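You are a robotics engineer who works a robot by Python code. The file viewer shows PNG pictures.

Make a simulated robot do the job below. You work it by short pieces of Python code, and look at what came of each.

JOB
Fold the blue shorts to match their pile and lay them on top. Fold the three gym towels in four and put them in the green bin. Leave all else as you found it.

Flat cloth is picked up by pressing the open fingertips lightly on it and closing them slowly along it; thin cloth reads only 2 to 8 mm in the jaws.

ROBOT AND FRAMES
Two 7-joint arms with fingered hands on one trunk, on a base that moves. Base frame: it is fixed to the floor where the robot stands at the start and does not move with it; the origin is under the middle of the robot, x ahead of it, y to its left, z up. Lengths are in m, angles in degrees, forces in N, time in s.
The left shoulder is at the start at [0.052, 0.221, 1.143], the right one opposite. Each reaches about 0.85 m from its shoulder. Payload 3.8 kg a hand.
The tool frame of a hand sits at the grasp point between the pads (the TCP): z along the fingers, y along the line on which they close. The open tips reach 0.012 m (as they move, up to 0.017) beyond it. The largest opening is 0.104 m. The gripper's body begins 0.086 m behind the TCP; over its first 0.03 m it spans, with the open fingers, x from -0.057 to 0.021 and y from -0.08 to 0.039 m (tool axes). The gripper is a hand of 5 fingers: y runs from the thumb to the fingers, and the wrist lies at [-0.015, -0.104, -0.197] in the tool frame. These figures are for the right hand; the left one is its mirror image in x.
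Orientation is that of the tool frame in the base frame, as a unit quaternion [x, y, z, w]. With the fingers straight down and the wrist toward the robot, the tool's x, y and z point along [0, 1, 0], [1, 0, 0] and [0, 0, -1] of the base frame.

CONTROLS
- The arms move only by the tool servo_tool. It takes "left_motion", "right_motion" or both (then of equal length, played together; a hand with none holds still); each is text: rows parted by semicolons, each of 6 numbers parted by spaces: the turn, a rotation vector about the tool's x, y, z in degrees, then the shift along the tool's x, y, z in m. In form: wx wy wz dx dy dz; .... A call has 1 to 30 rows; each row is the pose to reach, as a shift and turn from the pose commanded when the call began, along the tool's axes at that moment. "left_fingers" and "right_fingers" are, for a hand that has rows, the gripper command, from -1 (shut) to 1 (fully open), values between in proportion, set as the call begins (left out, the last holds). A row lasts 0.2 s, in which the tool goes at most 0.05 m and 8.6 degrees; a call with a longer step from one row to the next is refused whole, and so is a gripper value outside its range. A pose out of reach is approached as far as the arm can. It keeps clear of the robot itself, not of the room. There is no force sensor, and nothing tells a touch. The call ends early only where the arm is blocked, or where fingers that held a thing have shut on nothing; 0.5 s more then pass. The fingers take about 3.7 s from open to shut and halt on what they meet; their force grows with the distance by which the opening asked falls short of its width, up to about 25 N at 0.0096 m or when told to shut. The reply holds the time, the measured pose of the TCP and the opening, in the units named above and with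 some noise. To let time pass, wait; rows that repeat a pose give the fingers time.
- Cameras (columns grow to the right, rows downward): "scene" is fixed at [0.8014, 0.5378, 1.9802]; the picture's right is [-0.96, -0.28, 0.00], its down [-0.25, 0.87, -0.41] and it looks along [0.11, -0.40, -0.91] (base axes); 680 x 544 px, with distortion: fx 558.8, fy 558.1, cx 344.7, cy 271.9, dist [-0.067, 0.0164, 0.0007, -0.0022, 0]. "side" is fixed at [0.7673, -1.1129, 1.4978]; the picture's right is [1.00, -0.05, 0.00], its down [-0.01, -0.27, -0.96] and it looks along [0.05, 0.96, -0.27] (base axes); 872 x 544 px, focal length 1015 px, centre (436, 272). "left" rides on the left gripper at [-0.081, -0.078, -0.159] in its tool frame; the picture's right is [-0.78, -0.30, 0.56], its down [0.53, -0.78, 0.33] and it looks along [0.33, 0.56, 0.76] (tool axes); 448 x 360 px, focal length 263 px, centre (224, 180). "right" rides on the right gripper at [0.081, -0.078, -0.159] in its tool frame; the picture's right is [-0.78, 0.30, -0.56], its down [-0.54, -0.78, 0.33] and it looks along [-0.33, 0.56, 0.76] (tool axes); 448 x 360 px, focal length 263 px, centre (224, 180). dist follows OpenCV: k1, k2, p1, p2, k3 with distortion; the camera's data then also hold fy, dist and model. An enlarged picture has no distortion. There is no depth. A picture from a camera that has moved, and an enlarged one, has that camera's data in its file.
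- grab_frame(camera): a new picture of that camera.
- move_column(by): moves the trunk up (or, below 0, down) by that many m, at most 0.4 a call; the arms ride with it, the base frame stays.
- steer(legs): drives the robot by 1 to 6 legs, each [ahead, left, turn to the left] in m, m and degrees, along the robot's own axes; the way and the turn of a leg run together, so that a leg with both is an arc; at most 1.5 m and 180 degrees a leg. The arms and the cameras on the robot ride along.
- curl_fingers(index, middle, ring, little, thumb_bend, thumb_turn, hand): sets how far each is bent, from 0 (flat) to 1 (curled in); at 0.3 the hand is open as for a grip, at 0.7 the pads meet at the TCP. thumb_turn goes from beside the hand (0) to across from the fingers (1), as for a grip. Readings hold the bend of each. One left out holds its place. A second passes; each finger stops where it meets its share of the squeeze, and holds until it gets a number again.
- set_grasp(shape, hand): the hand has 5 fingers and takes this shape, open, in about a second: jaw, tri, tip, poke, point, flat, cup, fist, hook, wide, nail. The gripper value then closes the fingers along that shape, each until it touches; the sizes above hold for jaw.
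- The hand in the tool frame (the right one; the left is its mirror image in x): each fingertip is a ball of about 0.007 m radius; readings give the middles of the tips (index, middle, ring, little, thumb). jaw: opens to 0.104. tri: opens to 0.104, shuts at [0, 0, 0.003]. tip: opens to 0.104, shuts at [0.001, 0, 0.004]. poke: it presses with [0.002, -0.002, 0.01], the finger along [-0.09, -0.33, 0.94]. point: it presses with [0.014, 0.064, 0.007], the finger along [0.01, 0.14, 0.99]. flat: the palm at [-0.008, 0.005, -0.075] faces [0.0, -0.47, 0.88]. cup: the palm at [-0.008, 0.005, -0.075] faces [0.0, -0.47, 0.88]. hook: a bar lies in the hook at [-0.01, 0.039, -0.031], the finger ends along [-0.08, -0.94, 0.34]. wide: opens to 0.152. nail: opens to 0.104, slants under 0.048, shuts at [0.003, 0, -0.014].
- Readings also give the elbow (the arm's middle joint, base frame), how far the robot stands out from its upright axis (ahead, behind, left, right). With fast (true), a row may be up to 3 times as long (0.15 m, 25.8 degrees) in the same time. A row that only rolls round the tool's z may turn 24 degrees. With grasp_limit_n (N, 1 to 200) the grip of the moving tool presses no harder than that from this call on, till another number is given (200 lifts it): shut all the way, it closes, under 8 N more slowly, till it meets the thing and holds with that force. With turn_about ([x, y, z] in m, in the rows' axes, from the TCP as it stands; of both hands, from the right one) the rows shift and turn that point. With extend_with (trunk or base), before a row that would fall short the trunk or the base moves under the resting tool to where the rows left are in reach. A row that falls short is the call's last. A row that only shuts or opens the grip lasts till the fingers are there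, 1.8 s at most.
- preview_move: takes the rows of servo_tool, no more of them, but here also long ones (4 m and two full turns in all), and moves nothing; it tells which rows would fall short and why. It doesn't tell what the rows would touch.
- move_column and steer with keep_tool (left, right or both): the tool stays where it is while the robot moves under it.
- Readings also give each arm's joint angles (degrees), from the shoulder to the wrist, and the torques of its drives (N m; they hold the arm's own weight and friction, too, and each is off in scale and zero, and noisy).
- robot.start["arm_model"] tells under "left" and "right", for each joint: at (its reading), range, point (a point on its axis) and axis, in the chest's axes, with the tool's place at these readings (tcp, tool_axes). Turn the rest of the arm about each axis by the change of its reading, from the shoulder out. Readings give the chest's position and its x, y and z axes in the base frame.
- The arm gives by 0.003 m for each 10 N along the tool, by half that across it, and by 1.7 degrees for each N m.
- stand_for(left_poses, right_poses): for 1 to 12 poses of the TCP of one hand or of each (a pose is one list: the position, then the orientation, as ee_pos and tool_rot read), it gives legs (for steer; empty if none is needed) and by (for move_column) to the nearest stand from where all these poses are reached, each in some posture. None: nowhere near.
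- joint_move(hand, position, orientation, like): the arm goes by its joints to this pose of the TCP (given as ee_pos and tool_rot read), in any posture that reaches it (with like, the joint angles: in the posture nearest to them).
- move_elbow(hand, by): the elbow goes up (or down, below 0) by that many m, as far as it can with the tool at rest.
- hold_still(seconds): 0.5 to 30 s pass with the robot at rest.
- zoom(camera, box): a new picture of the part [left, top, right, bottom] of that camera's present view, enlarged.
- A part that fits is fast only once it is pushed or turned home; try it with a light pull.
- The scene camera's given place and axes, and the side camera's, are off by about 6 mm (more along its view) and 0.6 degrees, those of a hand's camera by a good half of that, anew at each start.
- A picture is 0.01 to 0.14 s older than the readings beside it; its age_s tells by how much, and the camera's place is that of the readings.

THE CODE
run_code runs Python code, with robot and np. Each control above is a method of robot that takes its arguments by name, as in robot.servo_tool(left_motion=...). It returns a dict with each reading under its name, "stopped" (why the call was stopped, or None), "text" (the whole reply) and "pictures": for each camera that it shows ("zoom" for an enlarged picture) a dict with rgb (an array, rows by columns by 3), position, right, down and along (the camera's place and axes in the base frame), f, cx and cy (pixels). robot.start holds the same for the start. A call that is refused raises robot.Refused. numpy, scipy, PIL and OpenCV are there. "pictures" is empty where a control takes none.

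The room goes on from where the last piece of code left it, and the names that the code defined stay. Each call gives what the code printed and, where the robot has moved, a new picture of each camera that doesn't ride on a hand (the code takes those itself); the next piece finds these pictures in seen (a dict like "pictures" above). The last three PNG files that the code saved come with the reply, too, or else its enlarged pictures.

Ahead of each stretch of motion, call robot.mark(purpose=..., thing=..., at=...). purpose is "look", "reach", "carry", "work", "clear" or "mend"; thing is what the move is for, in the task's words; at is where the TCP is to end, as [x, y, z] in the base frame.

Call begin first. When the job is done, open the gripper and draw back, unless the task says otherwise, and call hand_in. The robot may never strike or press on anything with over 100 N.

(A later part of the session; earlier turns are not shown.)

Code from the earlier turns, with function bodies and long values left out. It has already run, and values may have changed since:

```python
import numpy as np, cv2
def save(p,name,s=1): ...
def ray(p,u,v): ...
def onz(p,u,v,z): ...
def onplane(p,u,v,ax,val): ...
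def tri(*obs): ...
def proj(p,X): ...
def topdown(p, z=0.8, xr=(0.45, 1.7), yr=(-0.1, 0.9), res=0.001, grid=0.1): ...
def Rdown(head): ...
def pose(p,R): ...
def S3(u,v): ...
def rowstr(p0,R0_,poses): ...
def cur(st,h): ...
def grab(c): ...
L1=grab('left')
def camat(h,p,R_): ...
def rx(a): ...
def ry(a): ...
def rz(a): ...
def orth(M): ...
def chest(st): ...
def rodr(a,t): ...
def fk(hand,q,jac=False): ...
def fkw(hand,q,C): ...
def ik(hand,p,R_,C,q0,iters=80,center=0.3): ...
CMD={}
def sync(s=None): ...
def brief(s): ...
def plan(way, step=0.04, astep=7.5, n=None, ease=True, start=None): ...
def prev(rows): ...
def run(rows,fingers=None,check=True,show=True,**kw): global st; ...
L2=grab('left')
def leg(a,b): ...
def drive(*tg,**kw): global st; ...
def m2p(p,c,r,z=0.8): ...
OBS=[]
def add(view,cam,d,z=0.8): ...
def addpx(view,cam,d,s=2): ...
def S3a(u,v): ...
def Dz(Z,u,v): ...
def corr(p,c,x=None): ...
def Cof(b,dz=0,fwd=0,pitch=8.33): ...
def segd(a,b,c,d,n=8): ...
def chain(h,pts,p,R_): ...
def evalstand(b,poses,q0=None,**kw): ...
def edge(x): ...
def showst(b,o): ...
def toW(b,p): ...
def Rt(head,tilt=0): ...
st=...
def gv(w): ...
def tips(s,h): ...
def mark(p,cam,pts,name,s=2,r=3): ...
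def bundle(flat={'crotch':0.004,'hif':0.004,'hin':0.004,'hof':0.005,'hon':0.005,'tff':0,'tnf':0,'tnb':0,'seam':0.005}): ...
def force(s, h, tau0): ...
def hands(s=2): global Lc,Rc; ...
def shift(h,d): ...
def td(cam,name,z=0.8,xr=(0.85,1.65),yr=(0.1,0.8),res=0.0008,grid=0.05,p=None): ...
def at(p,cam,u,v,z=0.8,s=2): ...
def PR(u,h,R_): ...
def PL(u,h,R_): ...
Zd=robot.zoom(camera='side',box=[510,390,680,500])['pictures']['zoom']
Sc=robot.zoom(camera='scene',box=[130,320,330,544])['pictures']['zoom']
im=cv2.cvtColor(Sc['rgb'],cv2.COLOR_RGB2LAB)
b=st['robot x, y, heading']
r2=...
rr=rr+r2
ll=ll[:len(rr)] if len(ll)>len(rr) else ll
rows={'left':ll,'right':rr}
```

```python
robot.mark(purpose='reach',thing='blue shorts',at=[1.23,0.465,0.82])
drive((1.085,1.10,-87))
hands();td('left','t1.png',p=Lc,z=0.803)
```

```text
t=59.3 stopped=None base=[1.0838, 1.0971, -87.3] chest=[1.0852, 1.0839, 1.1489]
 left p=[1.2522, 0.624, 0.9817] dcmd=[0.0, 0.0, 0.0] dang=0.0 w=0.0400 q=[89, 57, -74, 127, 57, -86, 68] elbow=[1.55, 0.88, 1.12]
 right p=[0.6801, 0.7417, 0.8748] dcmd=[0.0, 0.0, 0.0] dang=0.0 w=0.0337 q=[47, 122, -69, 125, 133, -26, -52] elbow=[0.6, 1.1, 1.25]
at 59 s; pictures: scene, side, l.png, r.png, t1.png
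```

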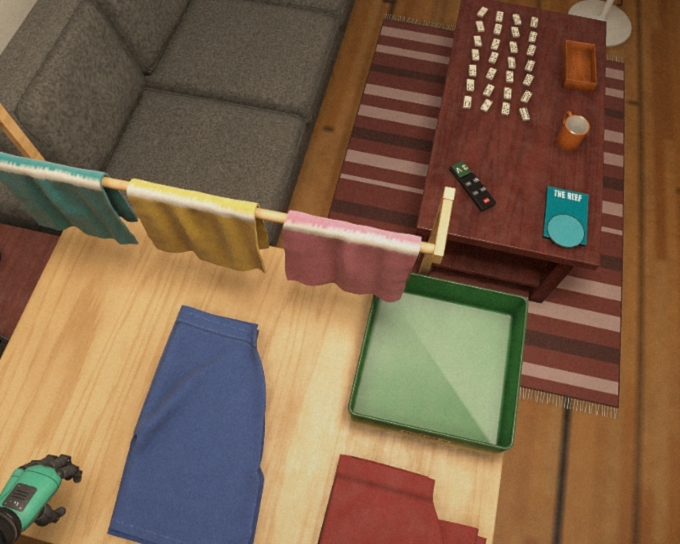

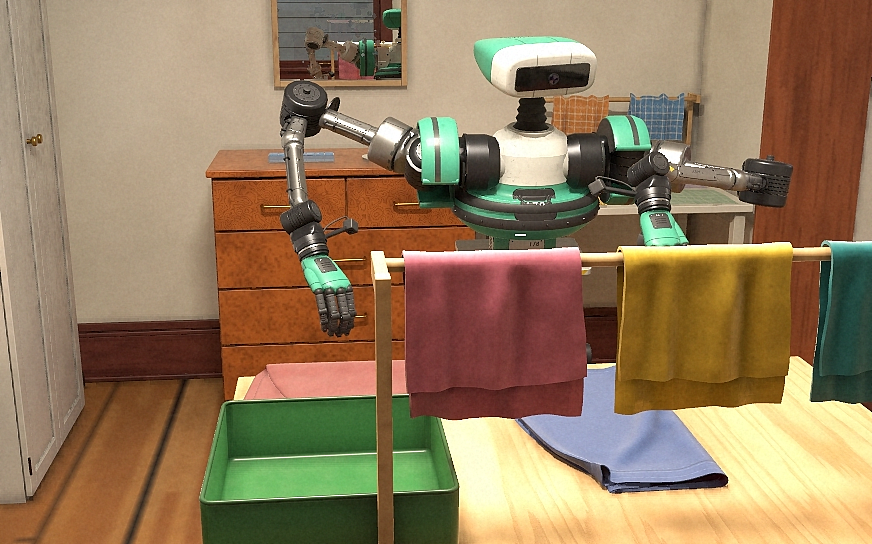

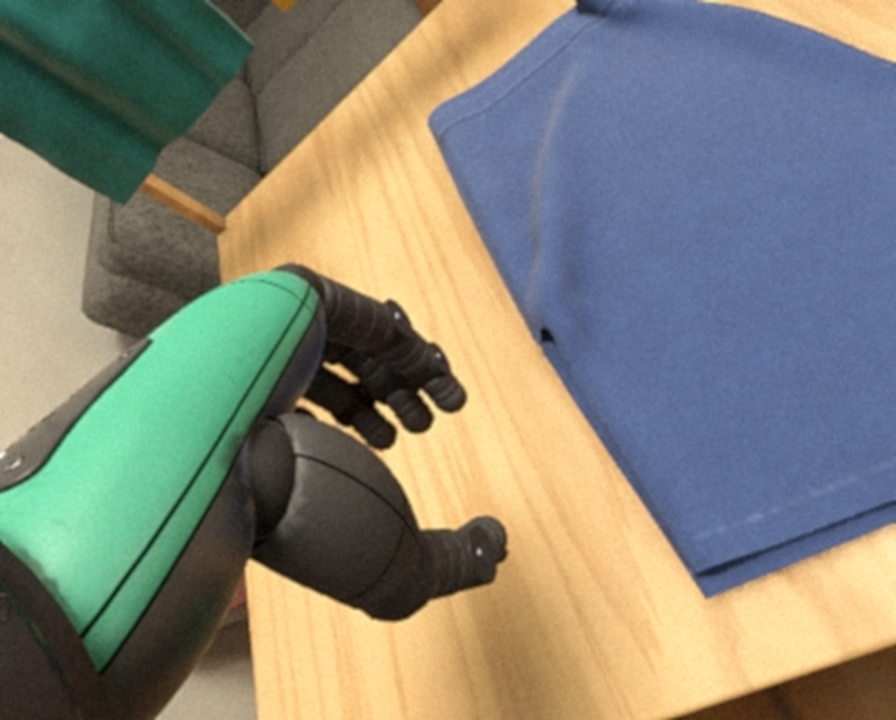

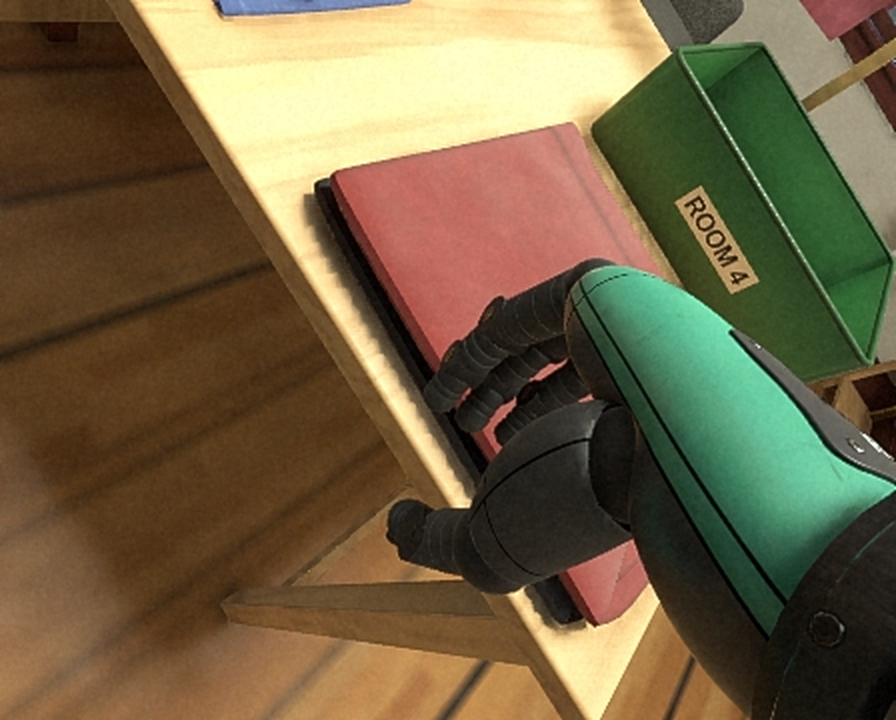

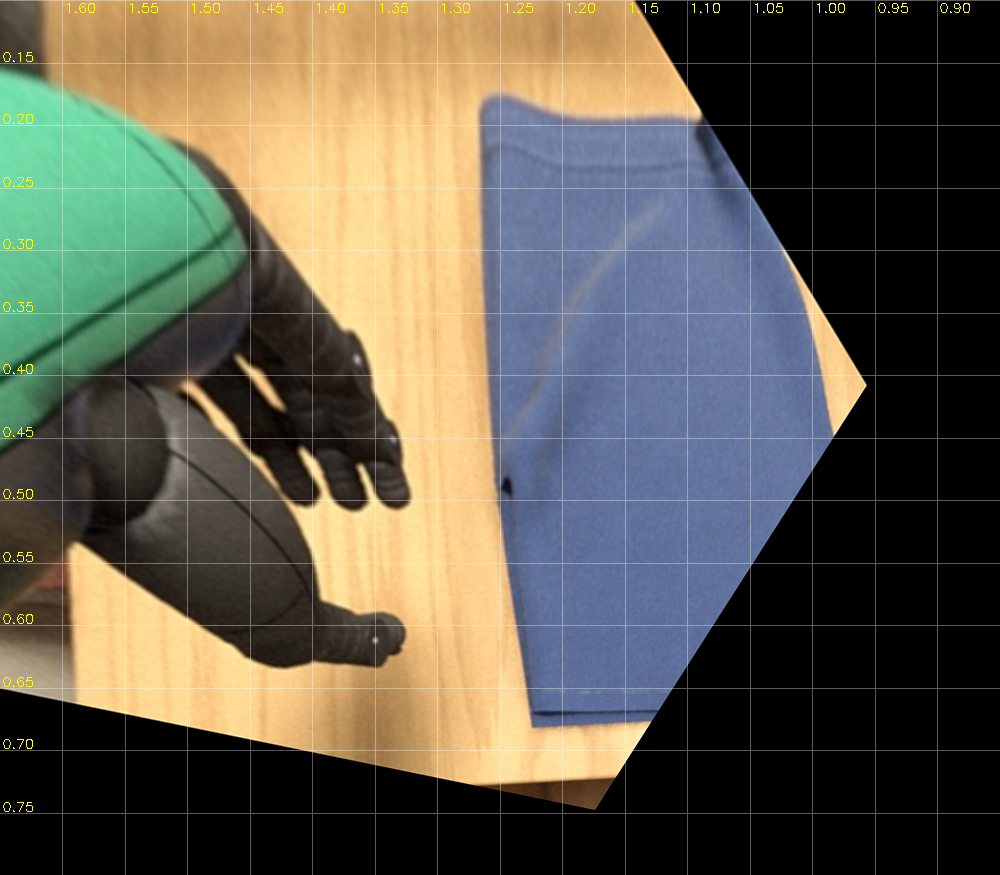

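```python
addpx(Rc,'right',dict(pw=(574,123),pf=(333,175),pfo=(597,625)));addpx(L1,'left',dict(pf=(431,378),pfo=(501,561)));addpx(L2,'left',dict(pfo=(641,209)))
for k in('pf','pfo','pw'): print(k,tri(*[(corr(o[0],o[1]),*o[3]) for o in OBS if o[2]==k]))
rows=plan({'left':[([1.24,0.52,0.915],Rdown(-93)),([1.229,0.464,0.845],Rdown(-97))],
           'right':[([0.87,0.56,0.905],Rdown(-68)),([1.015,0.453,0.845],Rdown(-77))]})
print(len(rows['left']))
run(rows,fingers={'left':gv(0.062),'right':gv(0.062)})
tau={h:st[h+'_joint torques'] for h in('left','right')}
rows=plan({'left':[([1.229,0.463,0.816],Rdown(-97))],'right':[([1.016,0.452,0.813],Rdown(-77))]},n=3)
run(rows,check=False)
for h in('left','right'): print(h,st[h+'_fingertips'],force(st,h,tau[h]))
hands()
```

```text
pf (array([0.8241, 0.6729, 0.8227]), [0.0006, 0.0006])
pfo (array([0.55  , 0.6666, 0.8213]), [0.0017, 0.0023, 0.001])
pw (array([0.8345, 0.4086, 0.8208]), [0.0013, 0.001, 0.0011, 0.0012, 0.0011, 0.0005])
13
t=63.0 stopped=None base=[1.084, 1.0973, -87.3] chest=[1.0859, 1.0847, 1.1487]
 left p=[1.2298, 0.4645, 0.8454] dcmd=[0.8, 0.5, 0.4] dang=0.3 w=0.0607 q=[80, 36, -80, 84, 50, -59, 45] elbow=[1.47, 0.82, 1.07]
 right p=[1.0159, 0.4538, 0.8458] dcmd=[0.9, 0.8, 0.8] dang=0.2 w=0.0618 q=[58, 23, -47, 82, 32, -72, 29] elbow=[0.78, 0.81, 0.98]
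t=64.1 stopped=None base=[1.084, 1.0973, -87.3] chest=[1.0861, 1.085, 1.1485]
 left p=[1.2292, 0.4635, 0.8184] dcmd=[0.2, 0.5, 2.4] dang=0.1 w=0.0603 q=[79, 35, -83, 82, 48, -56, 46] elbow=[1.46, 0.82, 1.06]
 right p=[1.0169, 0.4535, 0.8134] dcmd=[0.9, 1.5, 0.4] dang=0.3 w=0.0618 q=[56, 23, -48, 80, 30, -68, 29] elbow=[0.78, 0.81, 0.97]
left [[-0.0053, 0.0367, 0.0042], [0.0112, 0.0378, 0.0044], [0.0276, 0.0376, 0.0009], [0.043, 0.0396, -0.0118], [0.0003, -0.0392, 0.0034]] [-1.3 -2.7  1.6]
right [[0.0064, 0.0384, 0.0041], [-0.012, 0.0377, 0.0044], [-0.0281, 0.0383, -0.0004], [-0.0417, 0.041, -0.0119], [0.0008, -0.0394, 0.0031]] [-0.8  1.4  1. ]
at 64 s; pictures: scene, side, l.png, r.png
```

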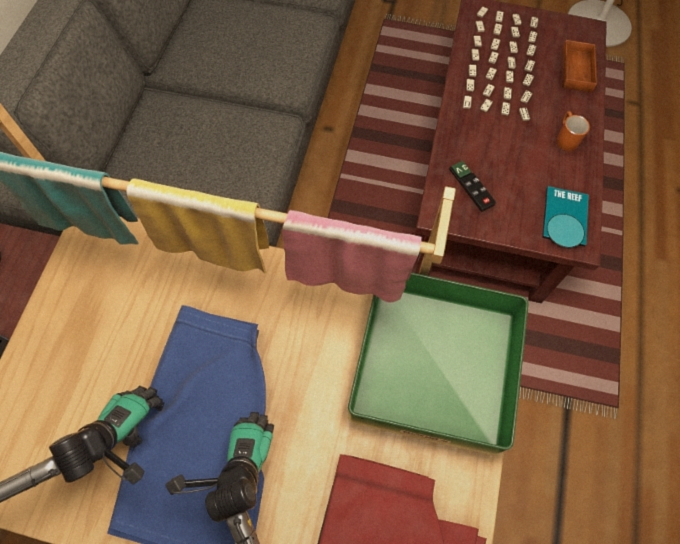

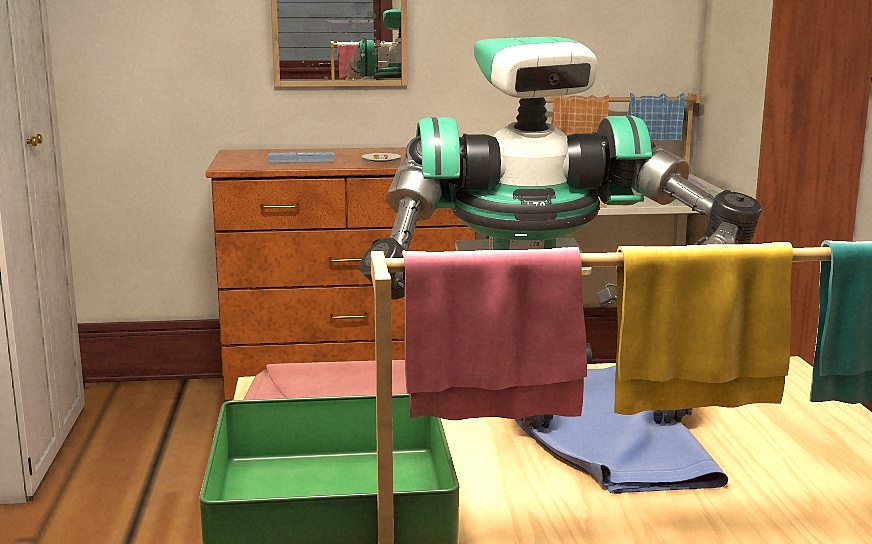

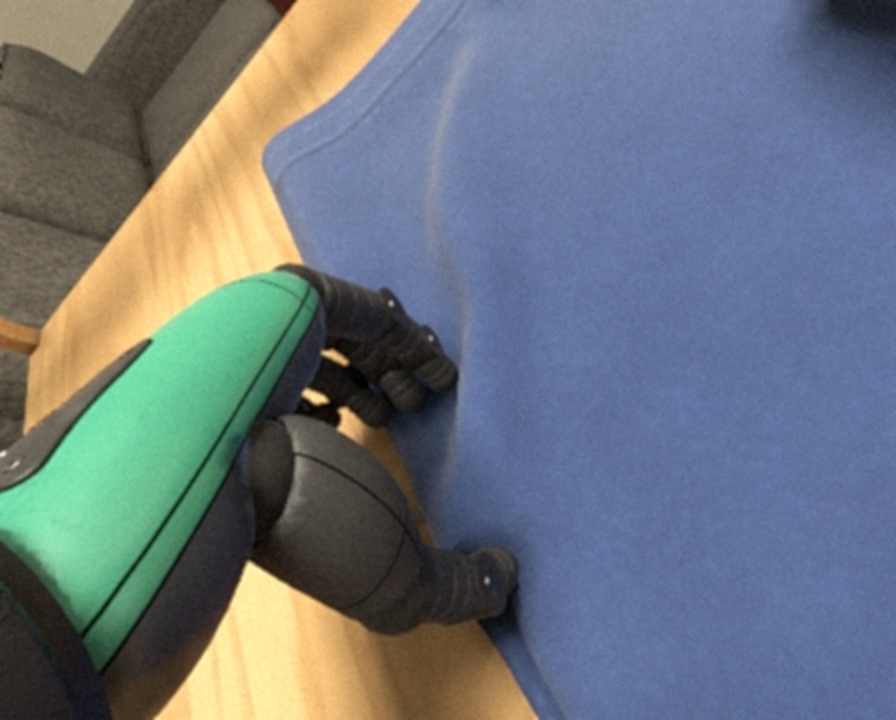

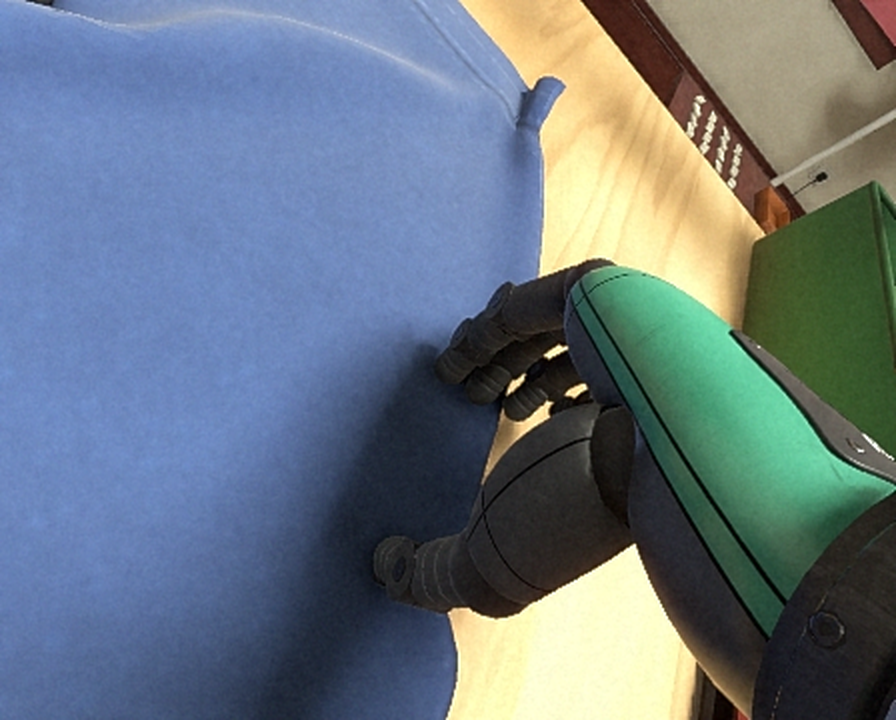

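```python
robot.mark(purpose='work',thing='blue shorts',at=[1.016,0.452,0.809])
run({'left':[shift('left',[0,0,-0.001])],'right':[shift('right',[0,0,-0.004])]},check=False)
for h in('left','right'): print(h,force(st,h,tau[h]))
g=cur(st,'right')[0][2]-CMD['right'][0][2]
dz=-max(0,0.0028-g)
print('extra',dz)
rows={'left':[shift('left',[0,0,0])]*12,'right':[shift('right',[0,0,dz])]*12}
run(rows,fingers={'left':-1,'right':-1},check=False)
for h in('left','right'): print(h,st[h+'_fingertips'],force(st,h,tau[h]))
hands()
```

```text
t=64.6 stopped=None base=[1.084, 1.0973, -87.3] chest=[1.086, 1.0854, 1.1485]
 left p=[1.2293, 0.4634, 0.8182] dcmd=[0.3, 0.4, 3.2] dang=0.3 w=0.0607 q=[78, 35, -83, 82, 48, -55, 46] elbow=[1.46, 0.82, 1.06]
 right p=[1.0169, 0.4538, 0.8111] dcmd=[0.9, 1.8, 2.1] dang=0.2 w=0.0618 q=[56, 23, -48, 80, 30, -68, 29] elbow=[0.78, 0.81, 0.97]
left [-0.3 -1.1  3.7]
right [-2.2  3.6  4.5]
extra -0.0006999999999998982
t=69.8 stopped=None base=[1.084, 1.0973, -87.3] chest=[1.0863, 1.0859, 1.1485]
 left p=[1.2296, 0.4639, 0.8189] dcmd=[0.6, 0.9, 3.9] dang=0.2 w=0.0007 q=[79, 35, -83, 82, 49, -56, 46] elbow=[1.46, 0.82, 1.06]
 right p=[1.0186, 0.453, 0.8132] dcmd=[2.6, 1.0, 4.9] dang=0.4 w=0.0000 q=[56, 22, -48, 79, 30, -68, 29] elbow=[0.78, 0.81, 0.97]
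left [[-0.0077, 0.0076, 0.0034], [0.0106, 0.0071, 0.0031], [0.0278, 0.002, 0.0001], [0.0421, 0.0032, -0.012], [-0.0016, -0.0097, 0.0032]] [-0.7 -1.3  3.7]
right [[0.0056, 0.0044, 0.0056], [-0.0133, 0.0033, 0.0046], [-0.0276, 0.0002, 0.0009], [-0.042, 0.0016, -0.012], [0.001, -0.0152, 0.0029]] [1.  4.4 9.4]
at 70 s; pictures: scene, side, l.png, r.png
```

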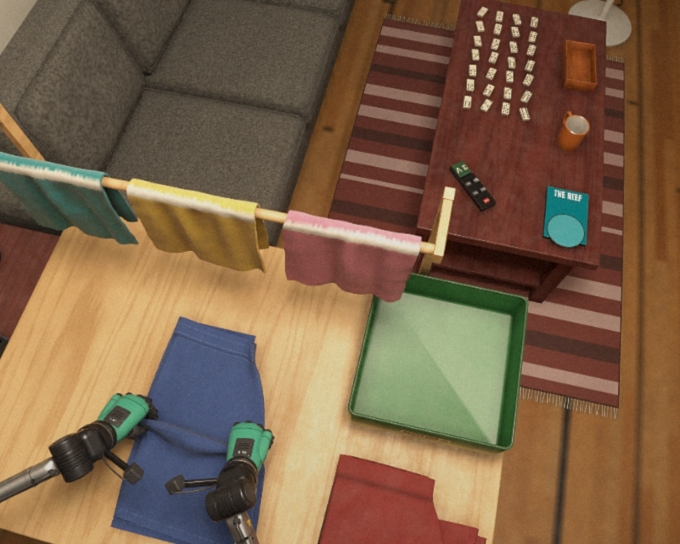

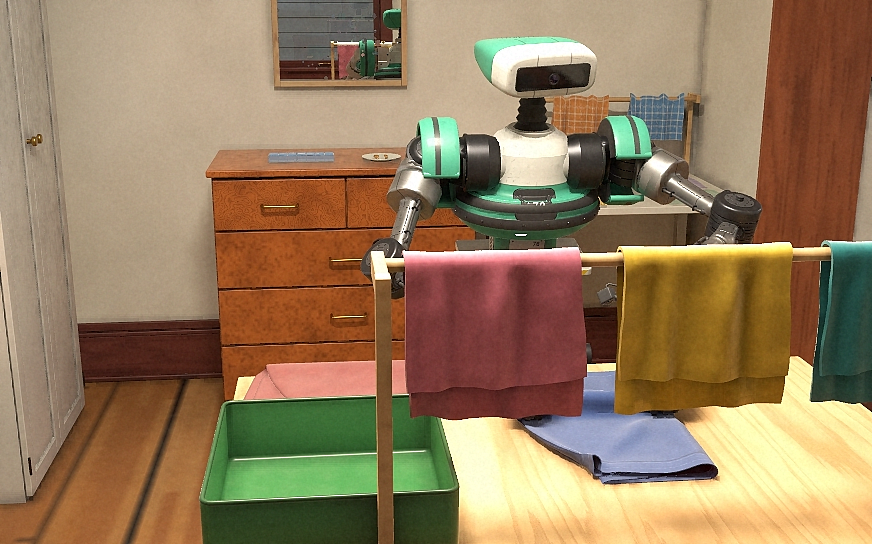

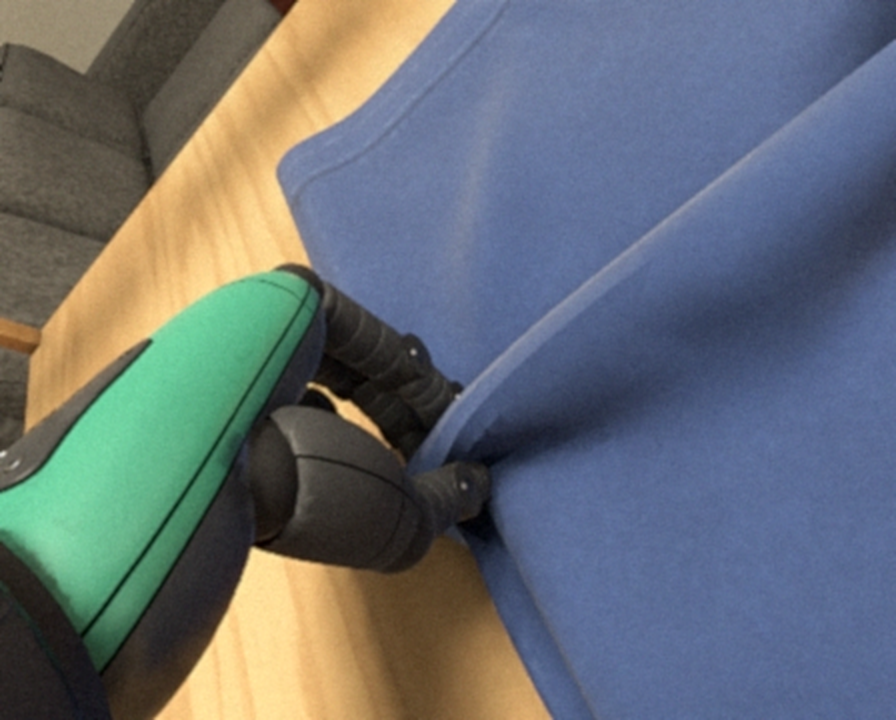

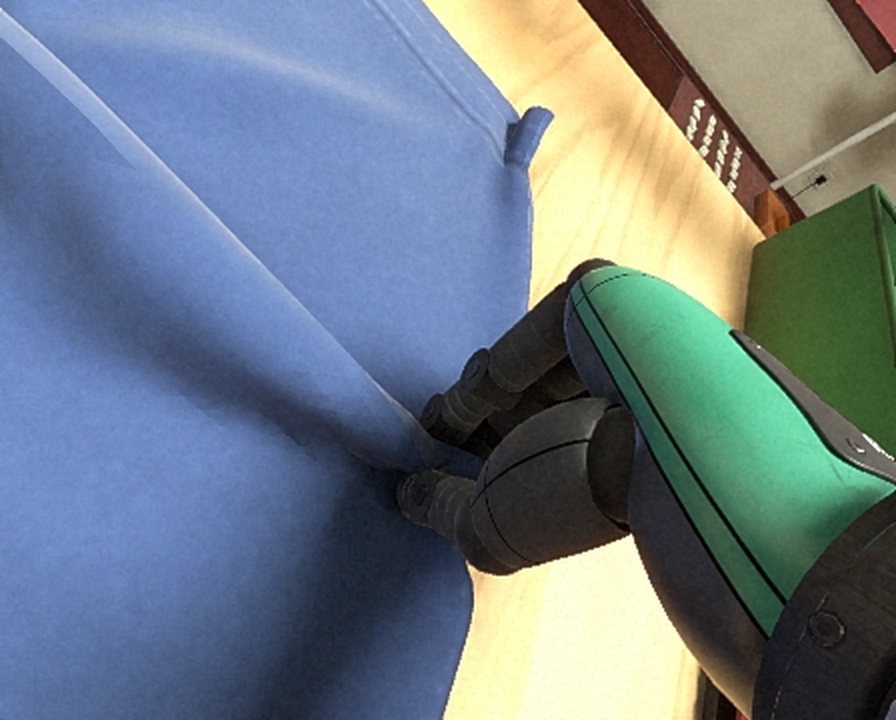

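```python
robot.mark(purpose='carry',thing='blue shorts',at=[0.805,0.66,0.86])
zs=(0.004,0.012,0.03,0.055,0.085,0.11)
rows={'left':[shift('left',[0.001,0,z]) for z in zs],'right':[shift('right',[0,0,z*1.05]) for z in zs]}
run(rows)
for h in('left','right'): print(h,st[h+'_fingertips'])
hands()
z=robot.zoom(camera='side',box=[490,330,780,510])['pictures']['zoom'];save(z,'z1.png')
```

```text
t=72.2 stopped=None base=[1.084, 1.0973, -87.3] chest=[1.0863, 1.0842, 1.1486]
 left p=[1.2303, 0.4632, 0.9257] dcmd=[0.3, 0.2, 0.7] dang=0.3 w=0.0004 q=[88, 37, -78, 86, 57, -66, 43] elbow=[1.47, 0.81, 1.1]
 right p=[1.0169, 0.452, 0.9241] dcmd=[0.9, 0.0, 0.3] dang=0.3 w=0.0000 q=[65, 23, -45, 85, 36, -81, 28] elbow=[0.78, 0.79, 1.01]
left [[-0.009, 0.0078, 0.0051], [0.0106, 0.0071, 0.0031], [0.0278, 0.002, 0.0001], [0.0421, 0.0032, -0.012], [-0.0021, -0.0073, 0.0031]]
right [[0.0056, 0.0044, 0.0056], [-0.0133, 0.0033, 0.0046], [-0.0276, 0.0002, 0.0009], [-0.042, 0.0016, -0.012], [0.001, -0.0152, 0.0029]]
at 72 s; pictures: scene, side, l.png, r.png, z1.png
```

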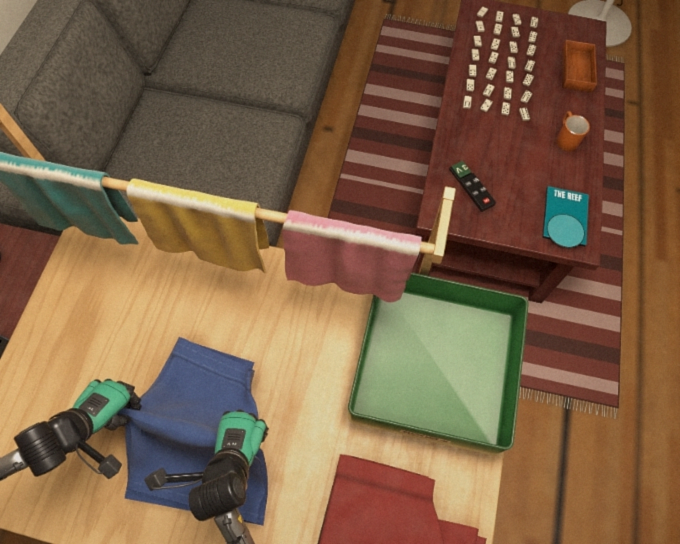

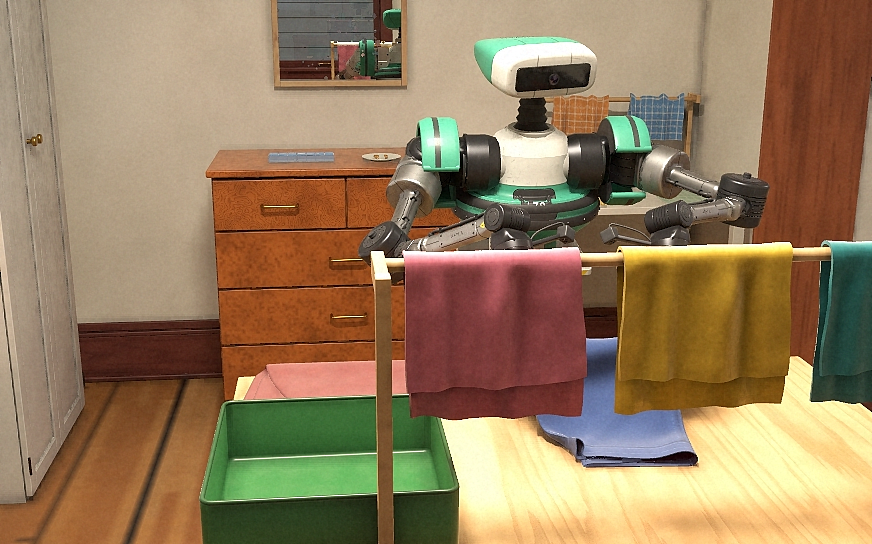

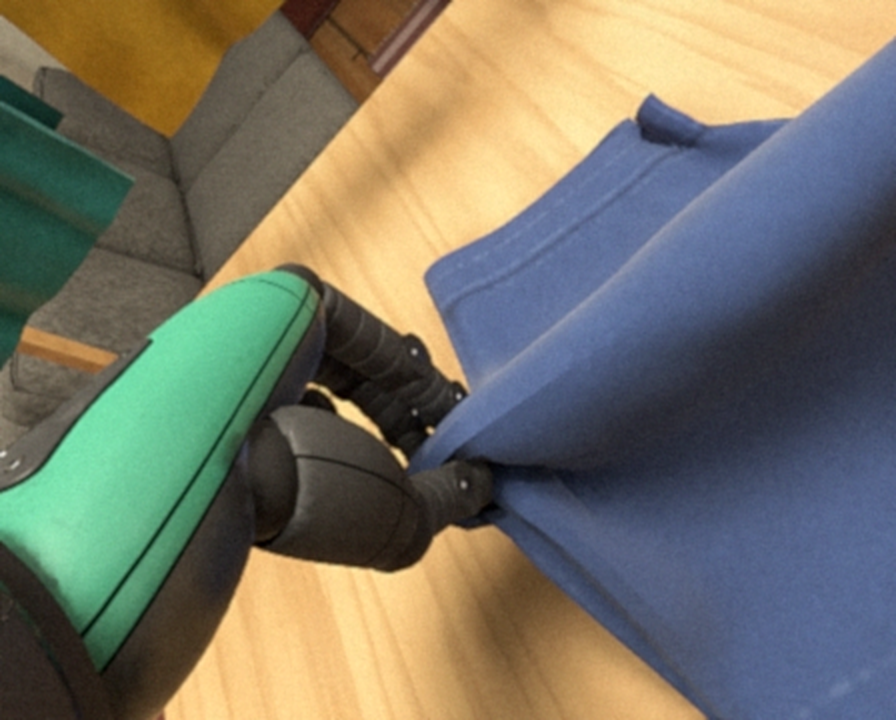

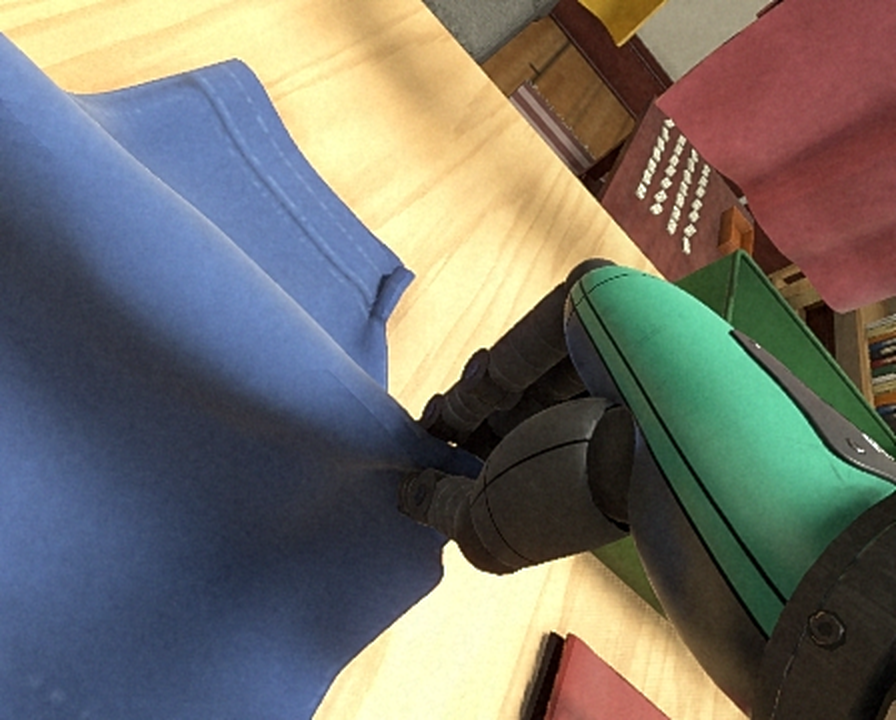

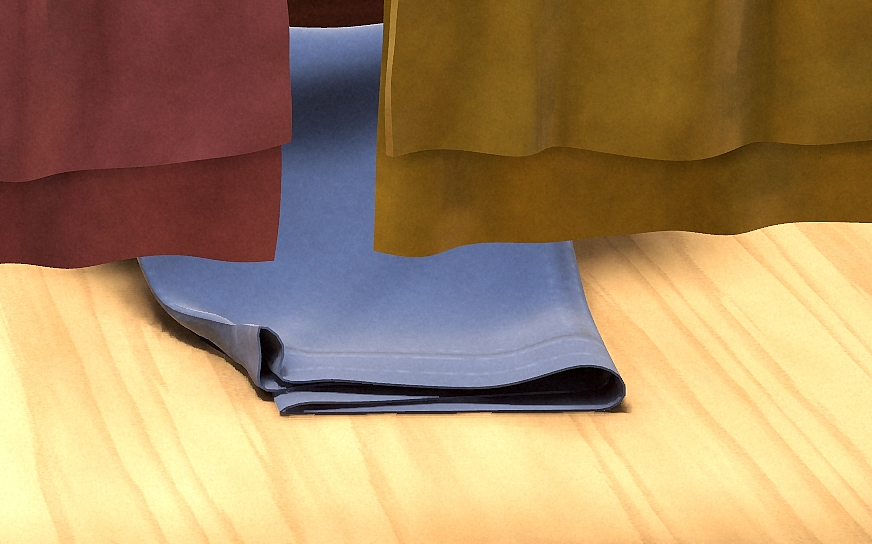

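```python
rows=plan({'left':[([1.231,0.445,1.10],Rt(-97,5))],'right':[([1.016,0.433,1.10],Rt(-77,5))]},step=0.03)
run(rows)
hands()
z=robot.zoom(camera='side',box=[490,200,780,480])['pictures']['zoom'];save(z,'z1.png')
```

```text
t=75.1 stopped=None base=[1.084, 1.0973, -87.3] chest=[1.086, 1.0843, 1.1493]
 left p=[1.2318, 0.4454, 1.1011] dcmd=[0.8, 0.4, 1.1] dang=0.2 w=0.0004 q=[101, 33, -70, 80, 64, -78, 35] elbow=[1.46, 0.8, 1.17]
 right p=[1.0173, 0.434, 1.1008] dcmd=[1.3, 1.0, 0.8] dang=0.2 w=0.0000 q=[83, 18, -39, 78, 39, -92, 24] elbow=[0.81, 0.75, 1.09]
at 76 s; pictures: scene, side, l.png, r.png, z1.png
```

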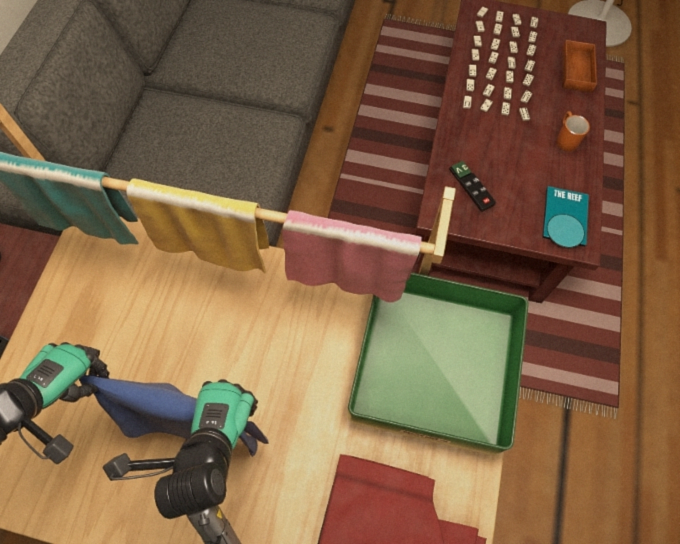

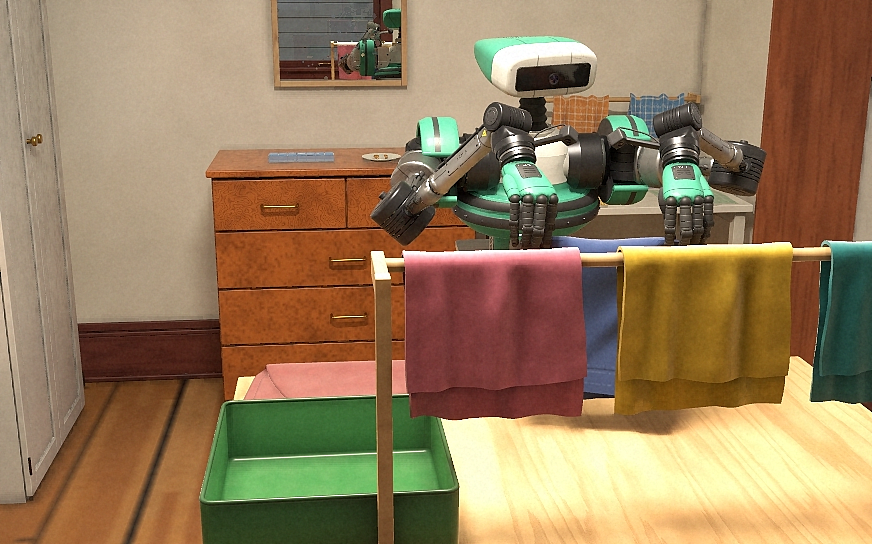

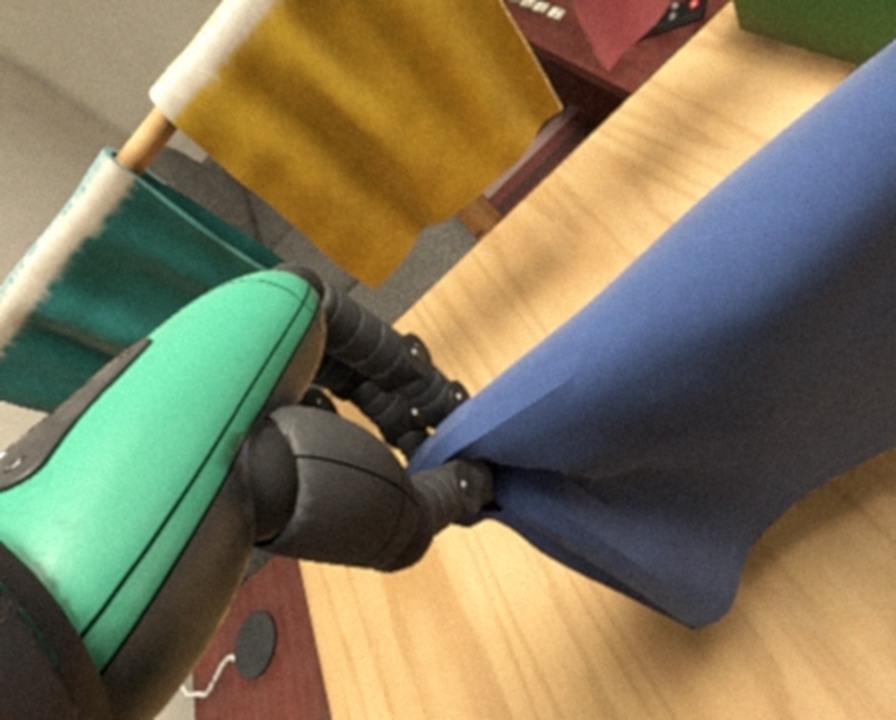

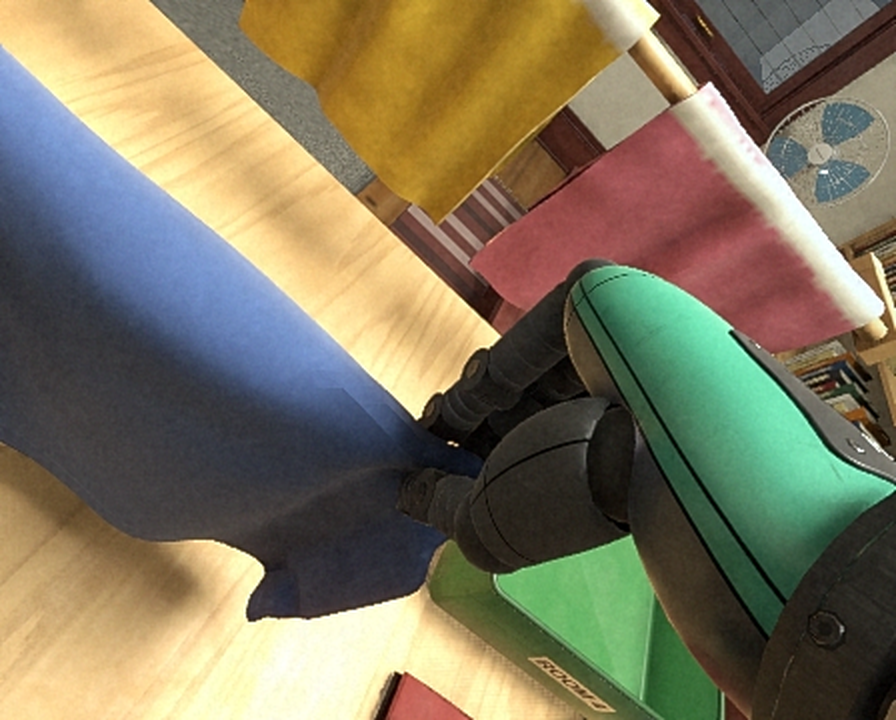

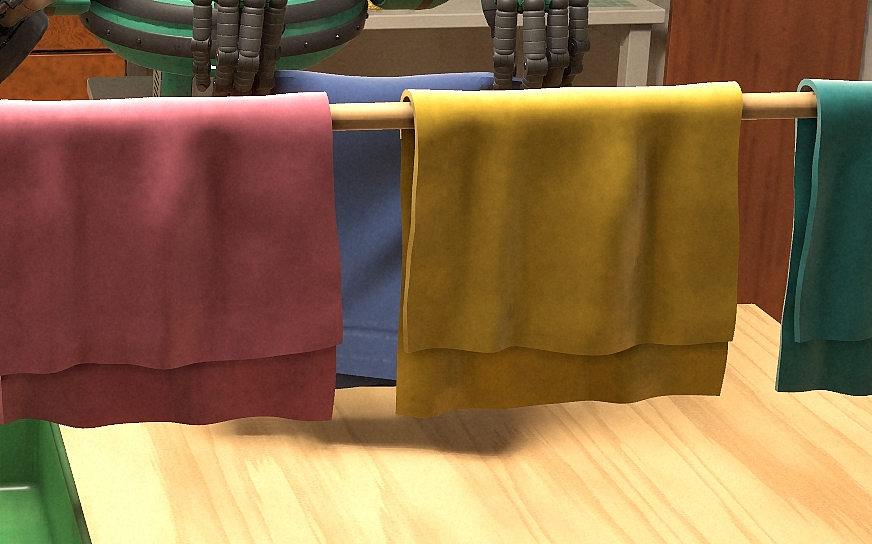

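```python
print('bottom',onplane(corr(z,'side'),365,387,1,0.44))
b=st['robot x, y, heading']
drive((b[0]-0.422,b[1]-0.008,-88))
hands()
z=robot.zoom(camera='side',box=[190,200,480,480])['pictures']['zoom'];save(z,'z1.png')
```

```text
bottom [1.12445781 0.44       0.83946346]
t=80.2 stopped=None base=[0.6645, 1.0881, -88.5] chest=[0.6683, 1.0782, 1.1492]
 left p=[0.8043, 0.437, 1.1007] dcmd=[0.0, 0.0, 0.0] dang=0.0 w=0.0004 q=[101, 33, -70, 80, 64, -78, 35] elbow=[1.03, 0.79, 1.17]
 right p=[0.59, 0.4292, 1.1009] dcmd=[0.0, 0.0, 0.0] dang=0.0 w=0.0000 q=[83, 18, -39, 78, 39, -92, 24] elbow=[0.38, 0.75, 1.09]
at 81 s; pictures: scene, side, l.png, r.png, z1.png
```

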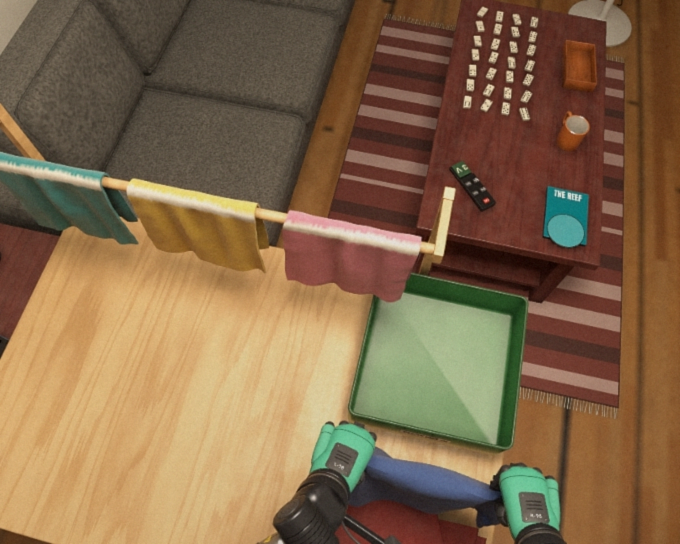

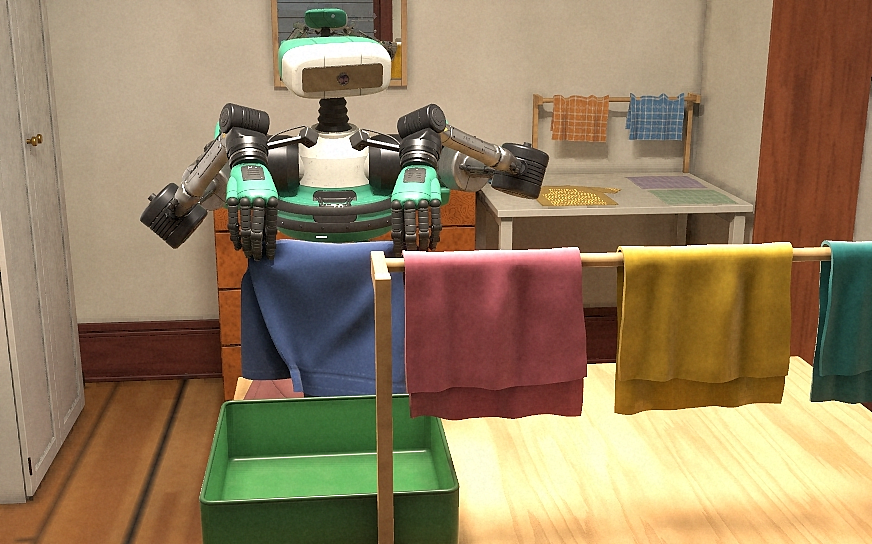

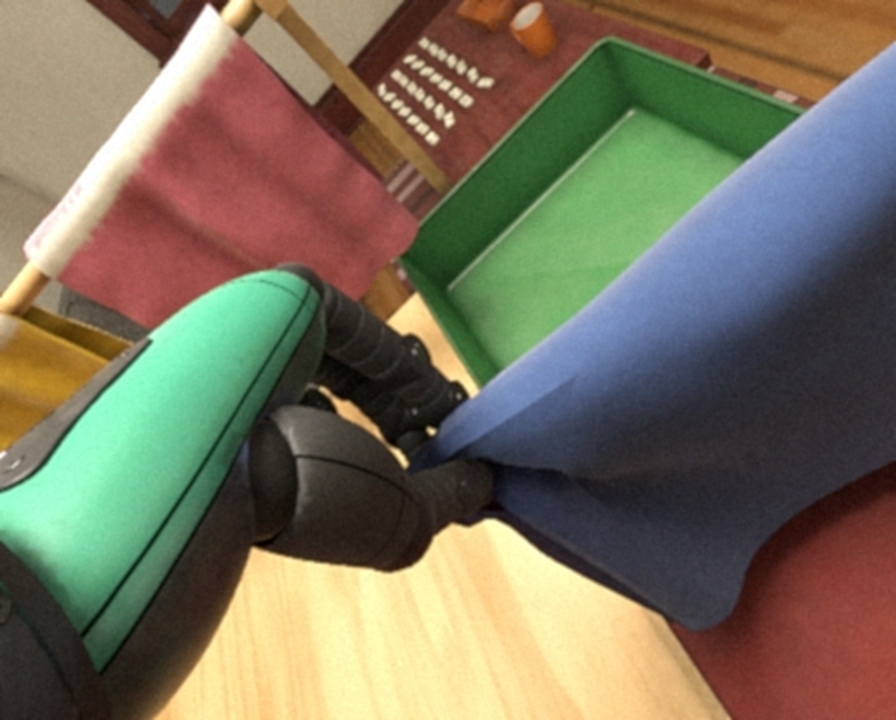

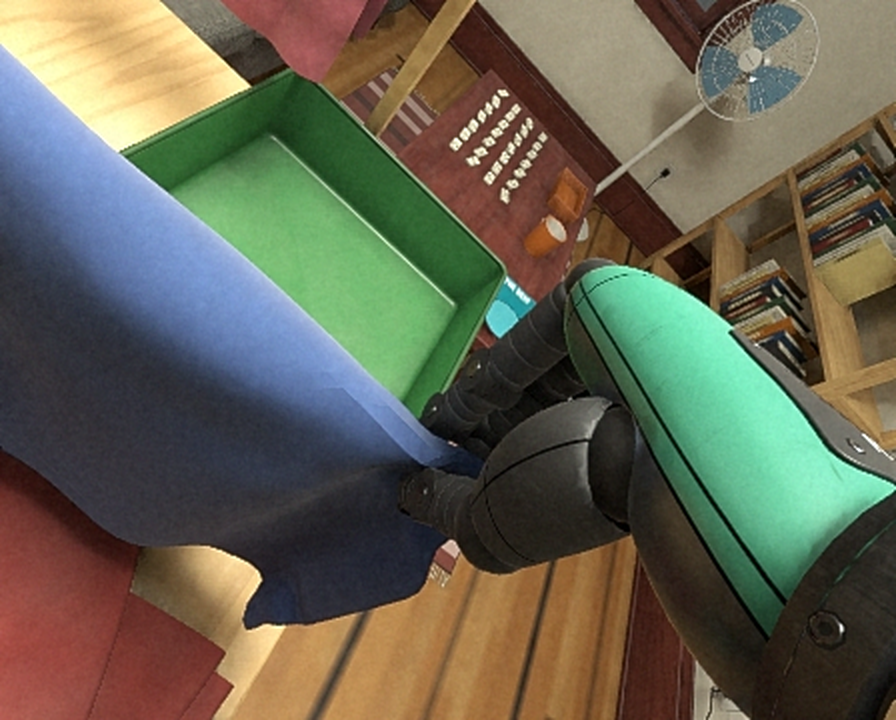

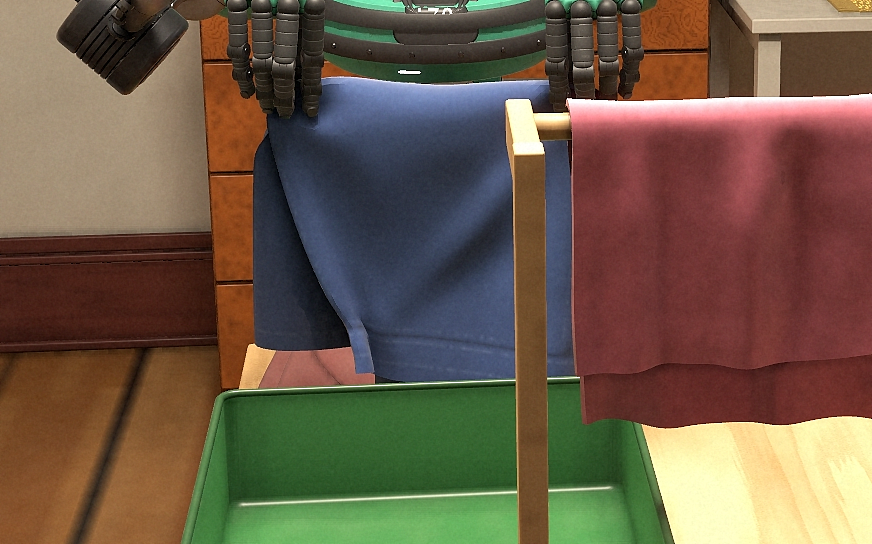

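```python
def pair(x,y,z,t,yl=-97,yr=-79): return ([x,y,z+0.003],Rt(yl,t)),([x-0.216,y-0.006,z],Rt(yr,t))
W=[pair(0.809,0.412,1.095,7),pair(0.809,0.425,1.072,9),pair(0.807,0.47,1.035,13),pair(0.804,0.55,0.958,22),pair(0.801,0.615,0.892,31),pair(0.799,0.643,0.862,35)]
rows=plan({'left':[w[0] for w in W],'right':[w[1] for w in W]},step=0.024)
print(len(rows['left']),prev(rows))
run(rows)
hands()
z=robot.zoom(camera='side',box=[190,280,480,460])['pictures']['zoom'];save(z,'z1.png')
```

```text
16 every row is in reach
t=85.8 stopped=None base=[0.6641, 1.0882, -88.5] chest=[0.6663, 1.0795, 1.1493]
 left p=[0.7969, 0.6434, 0.8657] dcmd=[-2.1, 0.4, 0.7] dang=0.3 w=0.0000 q=[57, 64, -89, 138, -24, -67, 94] elbow=[1.14, 0.94, 1.04]
 right p=[0.5809, 0.6377, 0.8626] dcmd=[-2.1, 0.7, 0.6] dang=0.3 w=0.0000 q=[15, 50, -49, 137, -27, -59, 70] elbow=[0.24, 0.98, 0.95]
at 86 s; pictures: scene, side, l.png, r.png, z1.png
```

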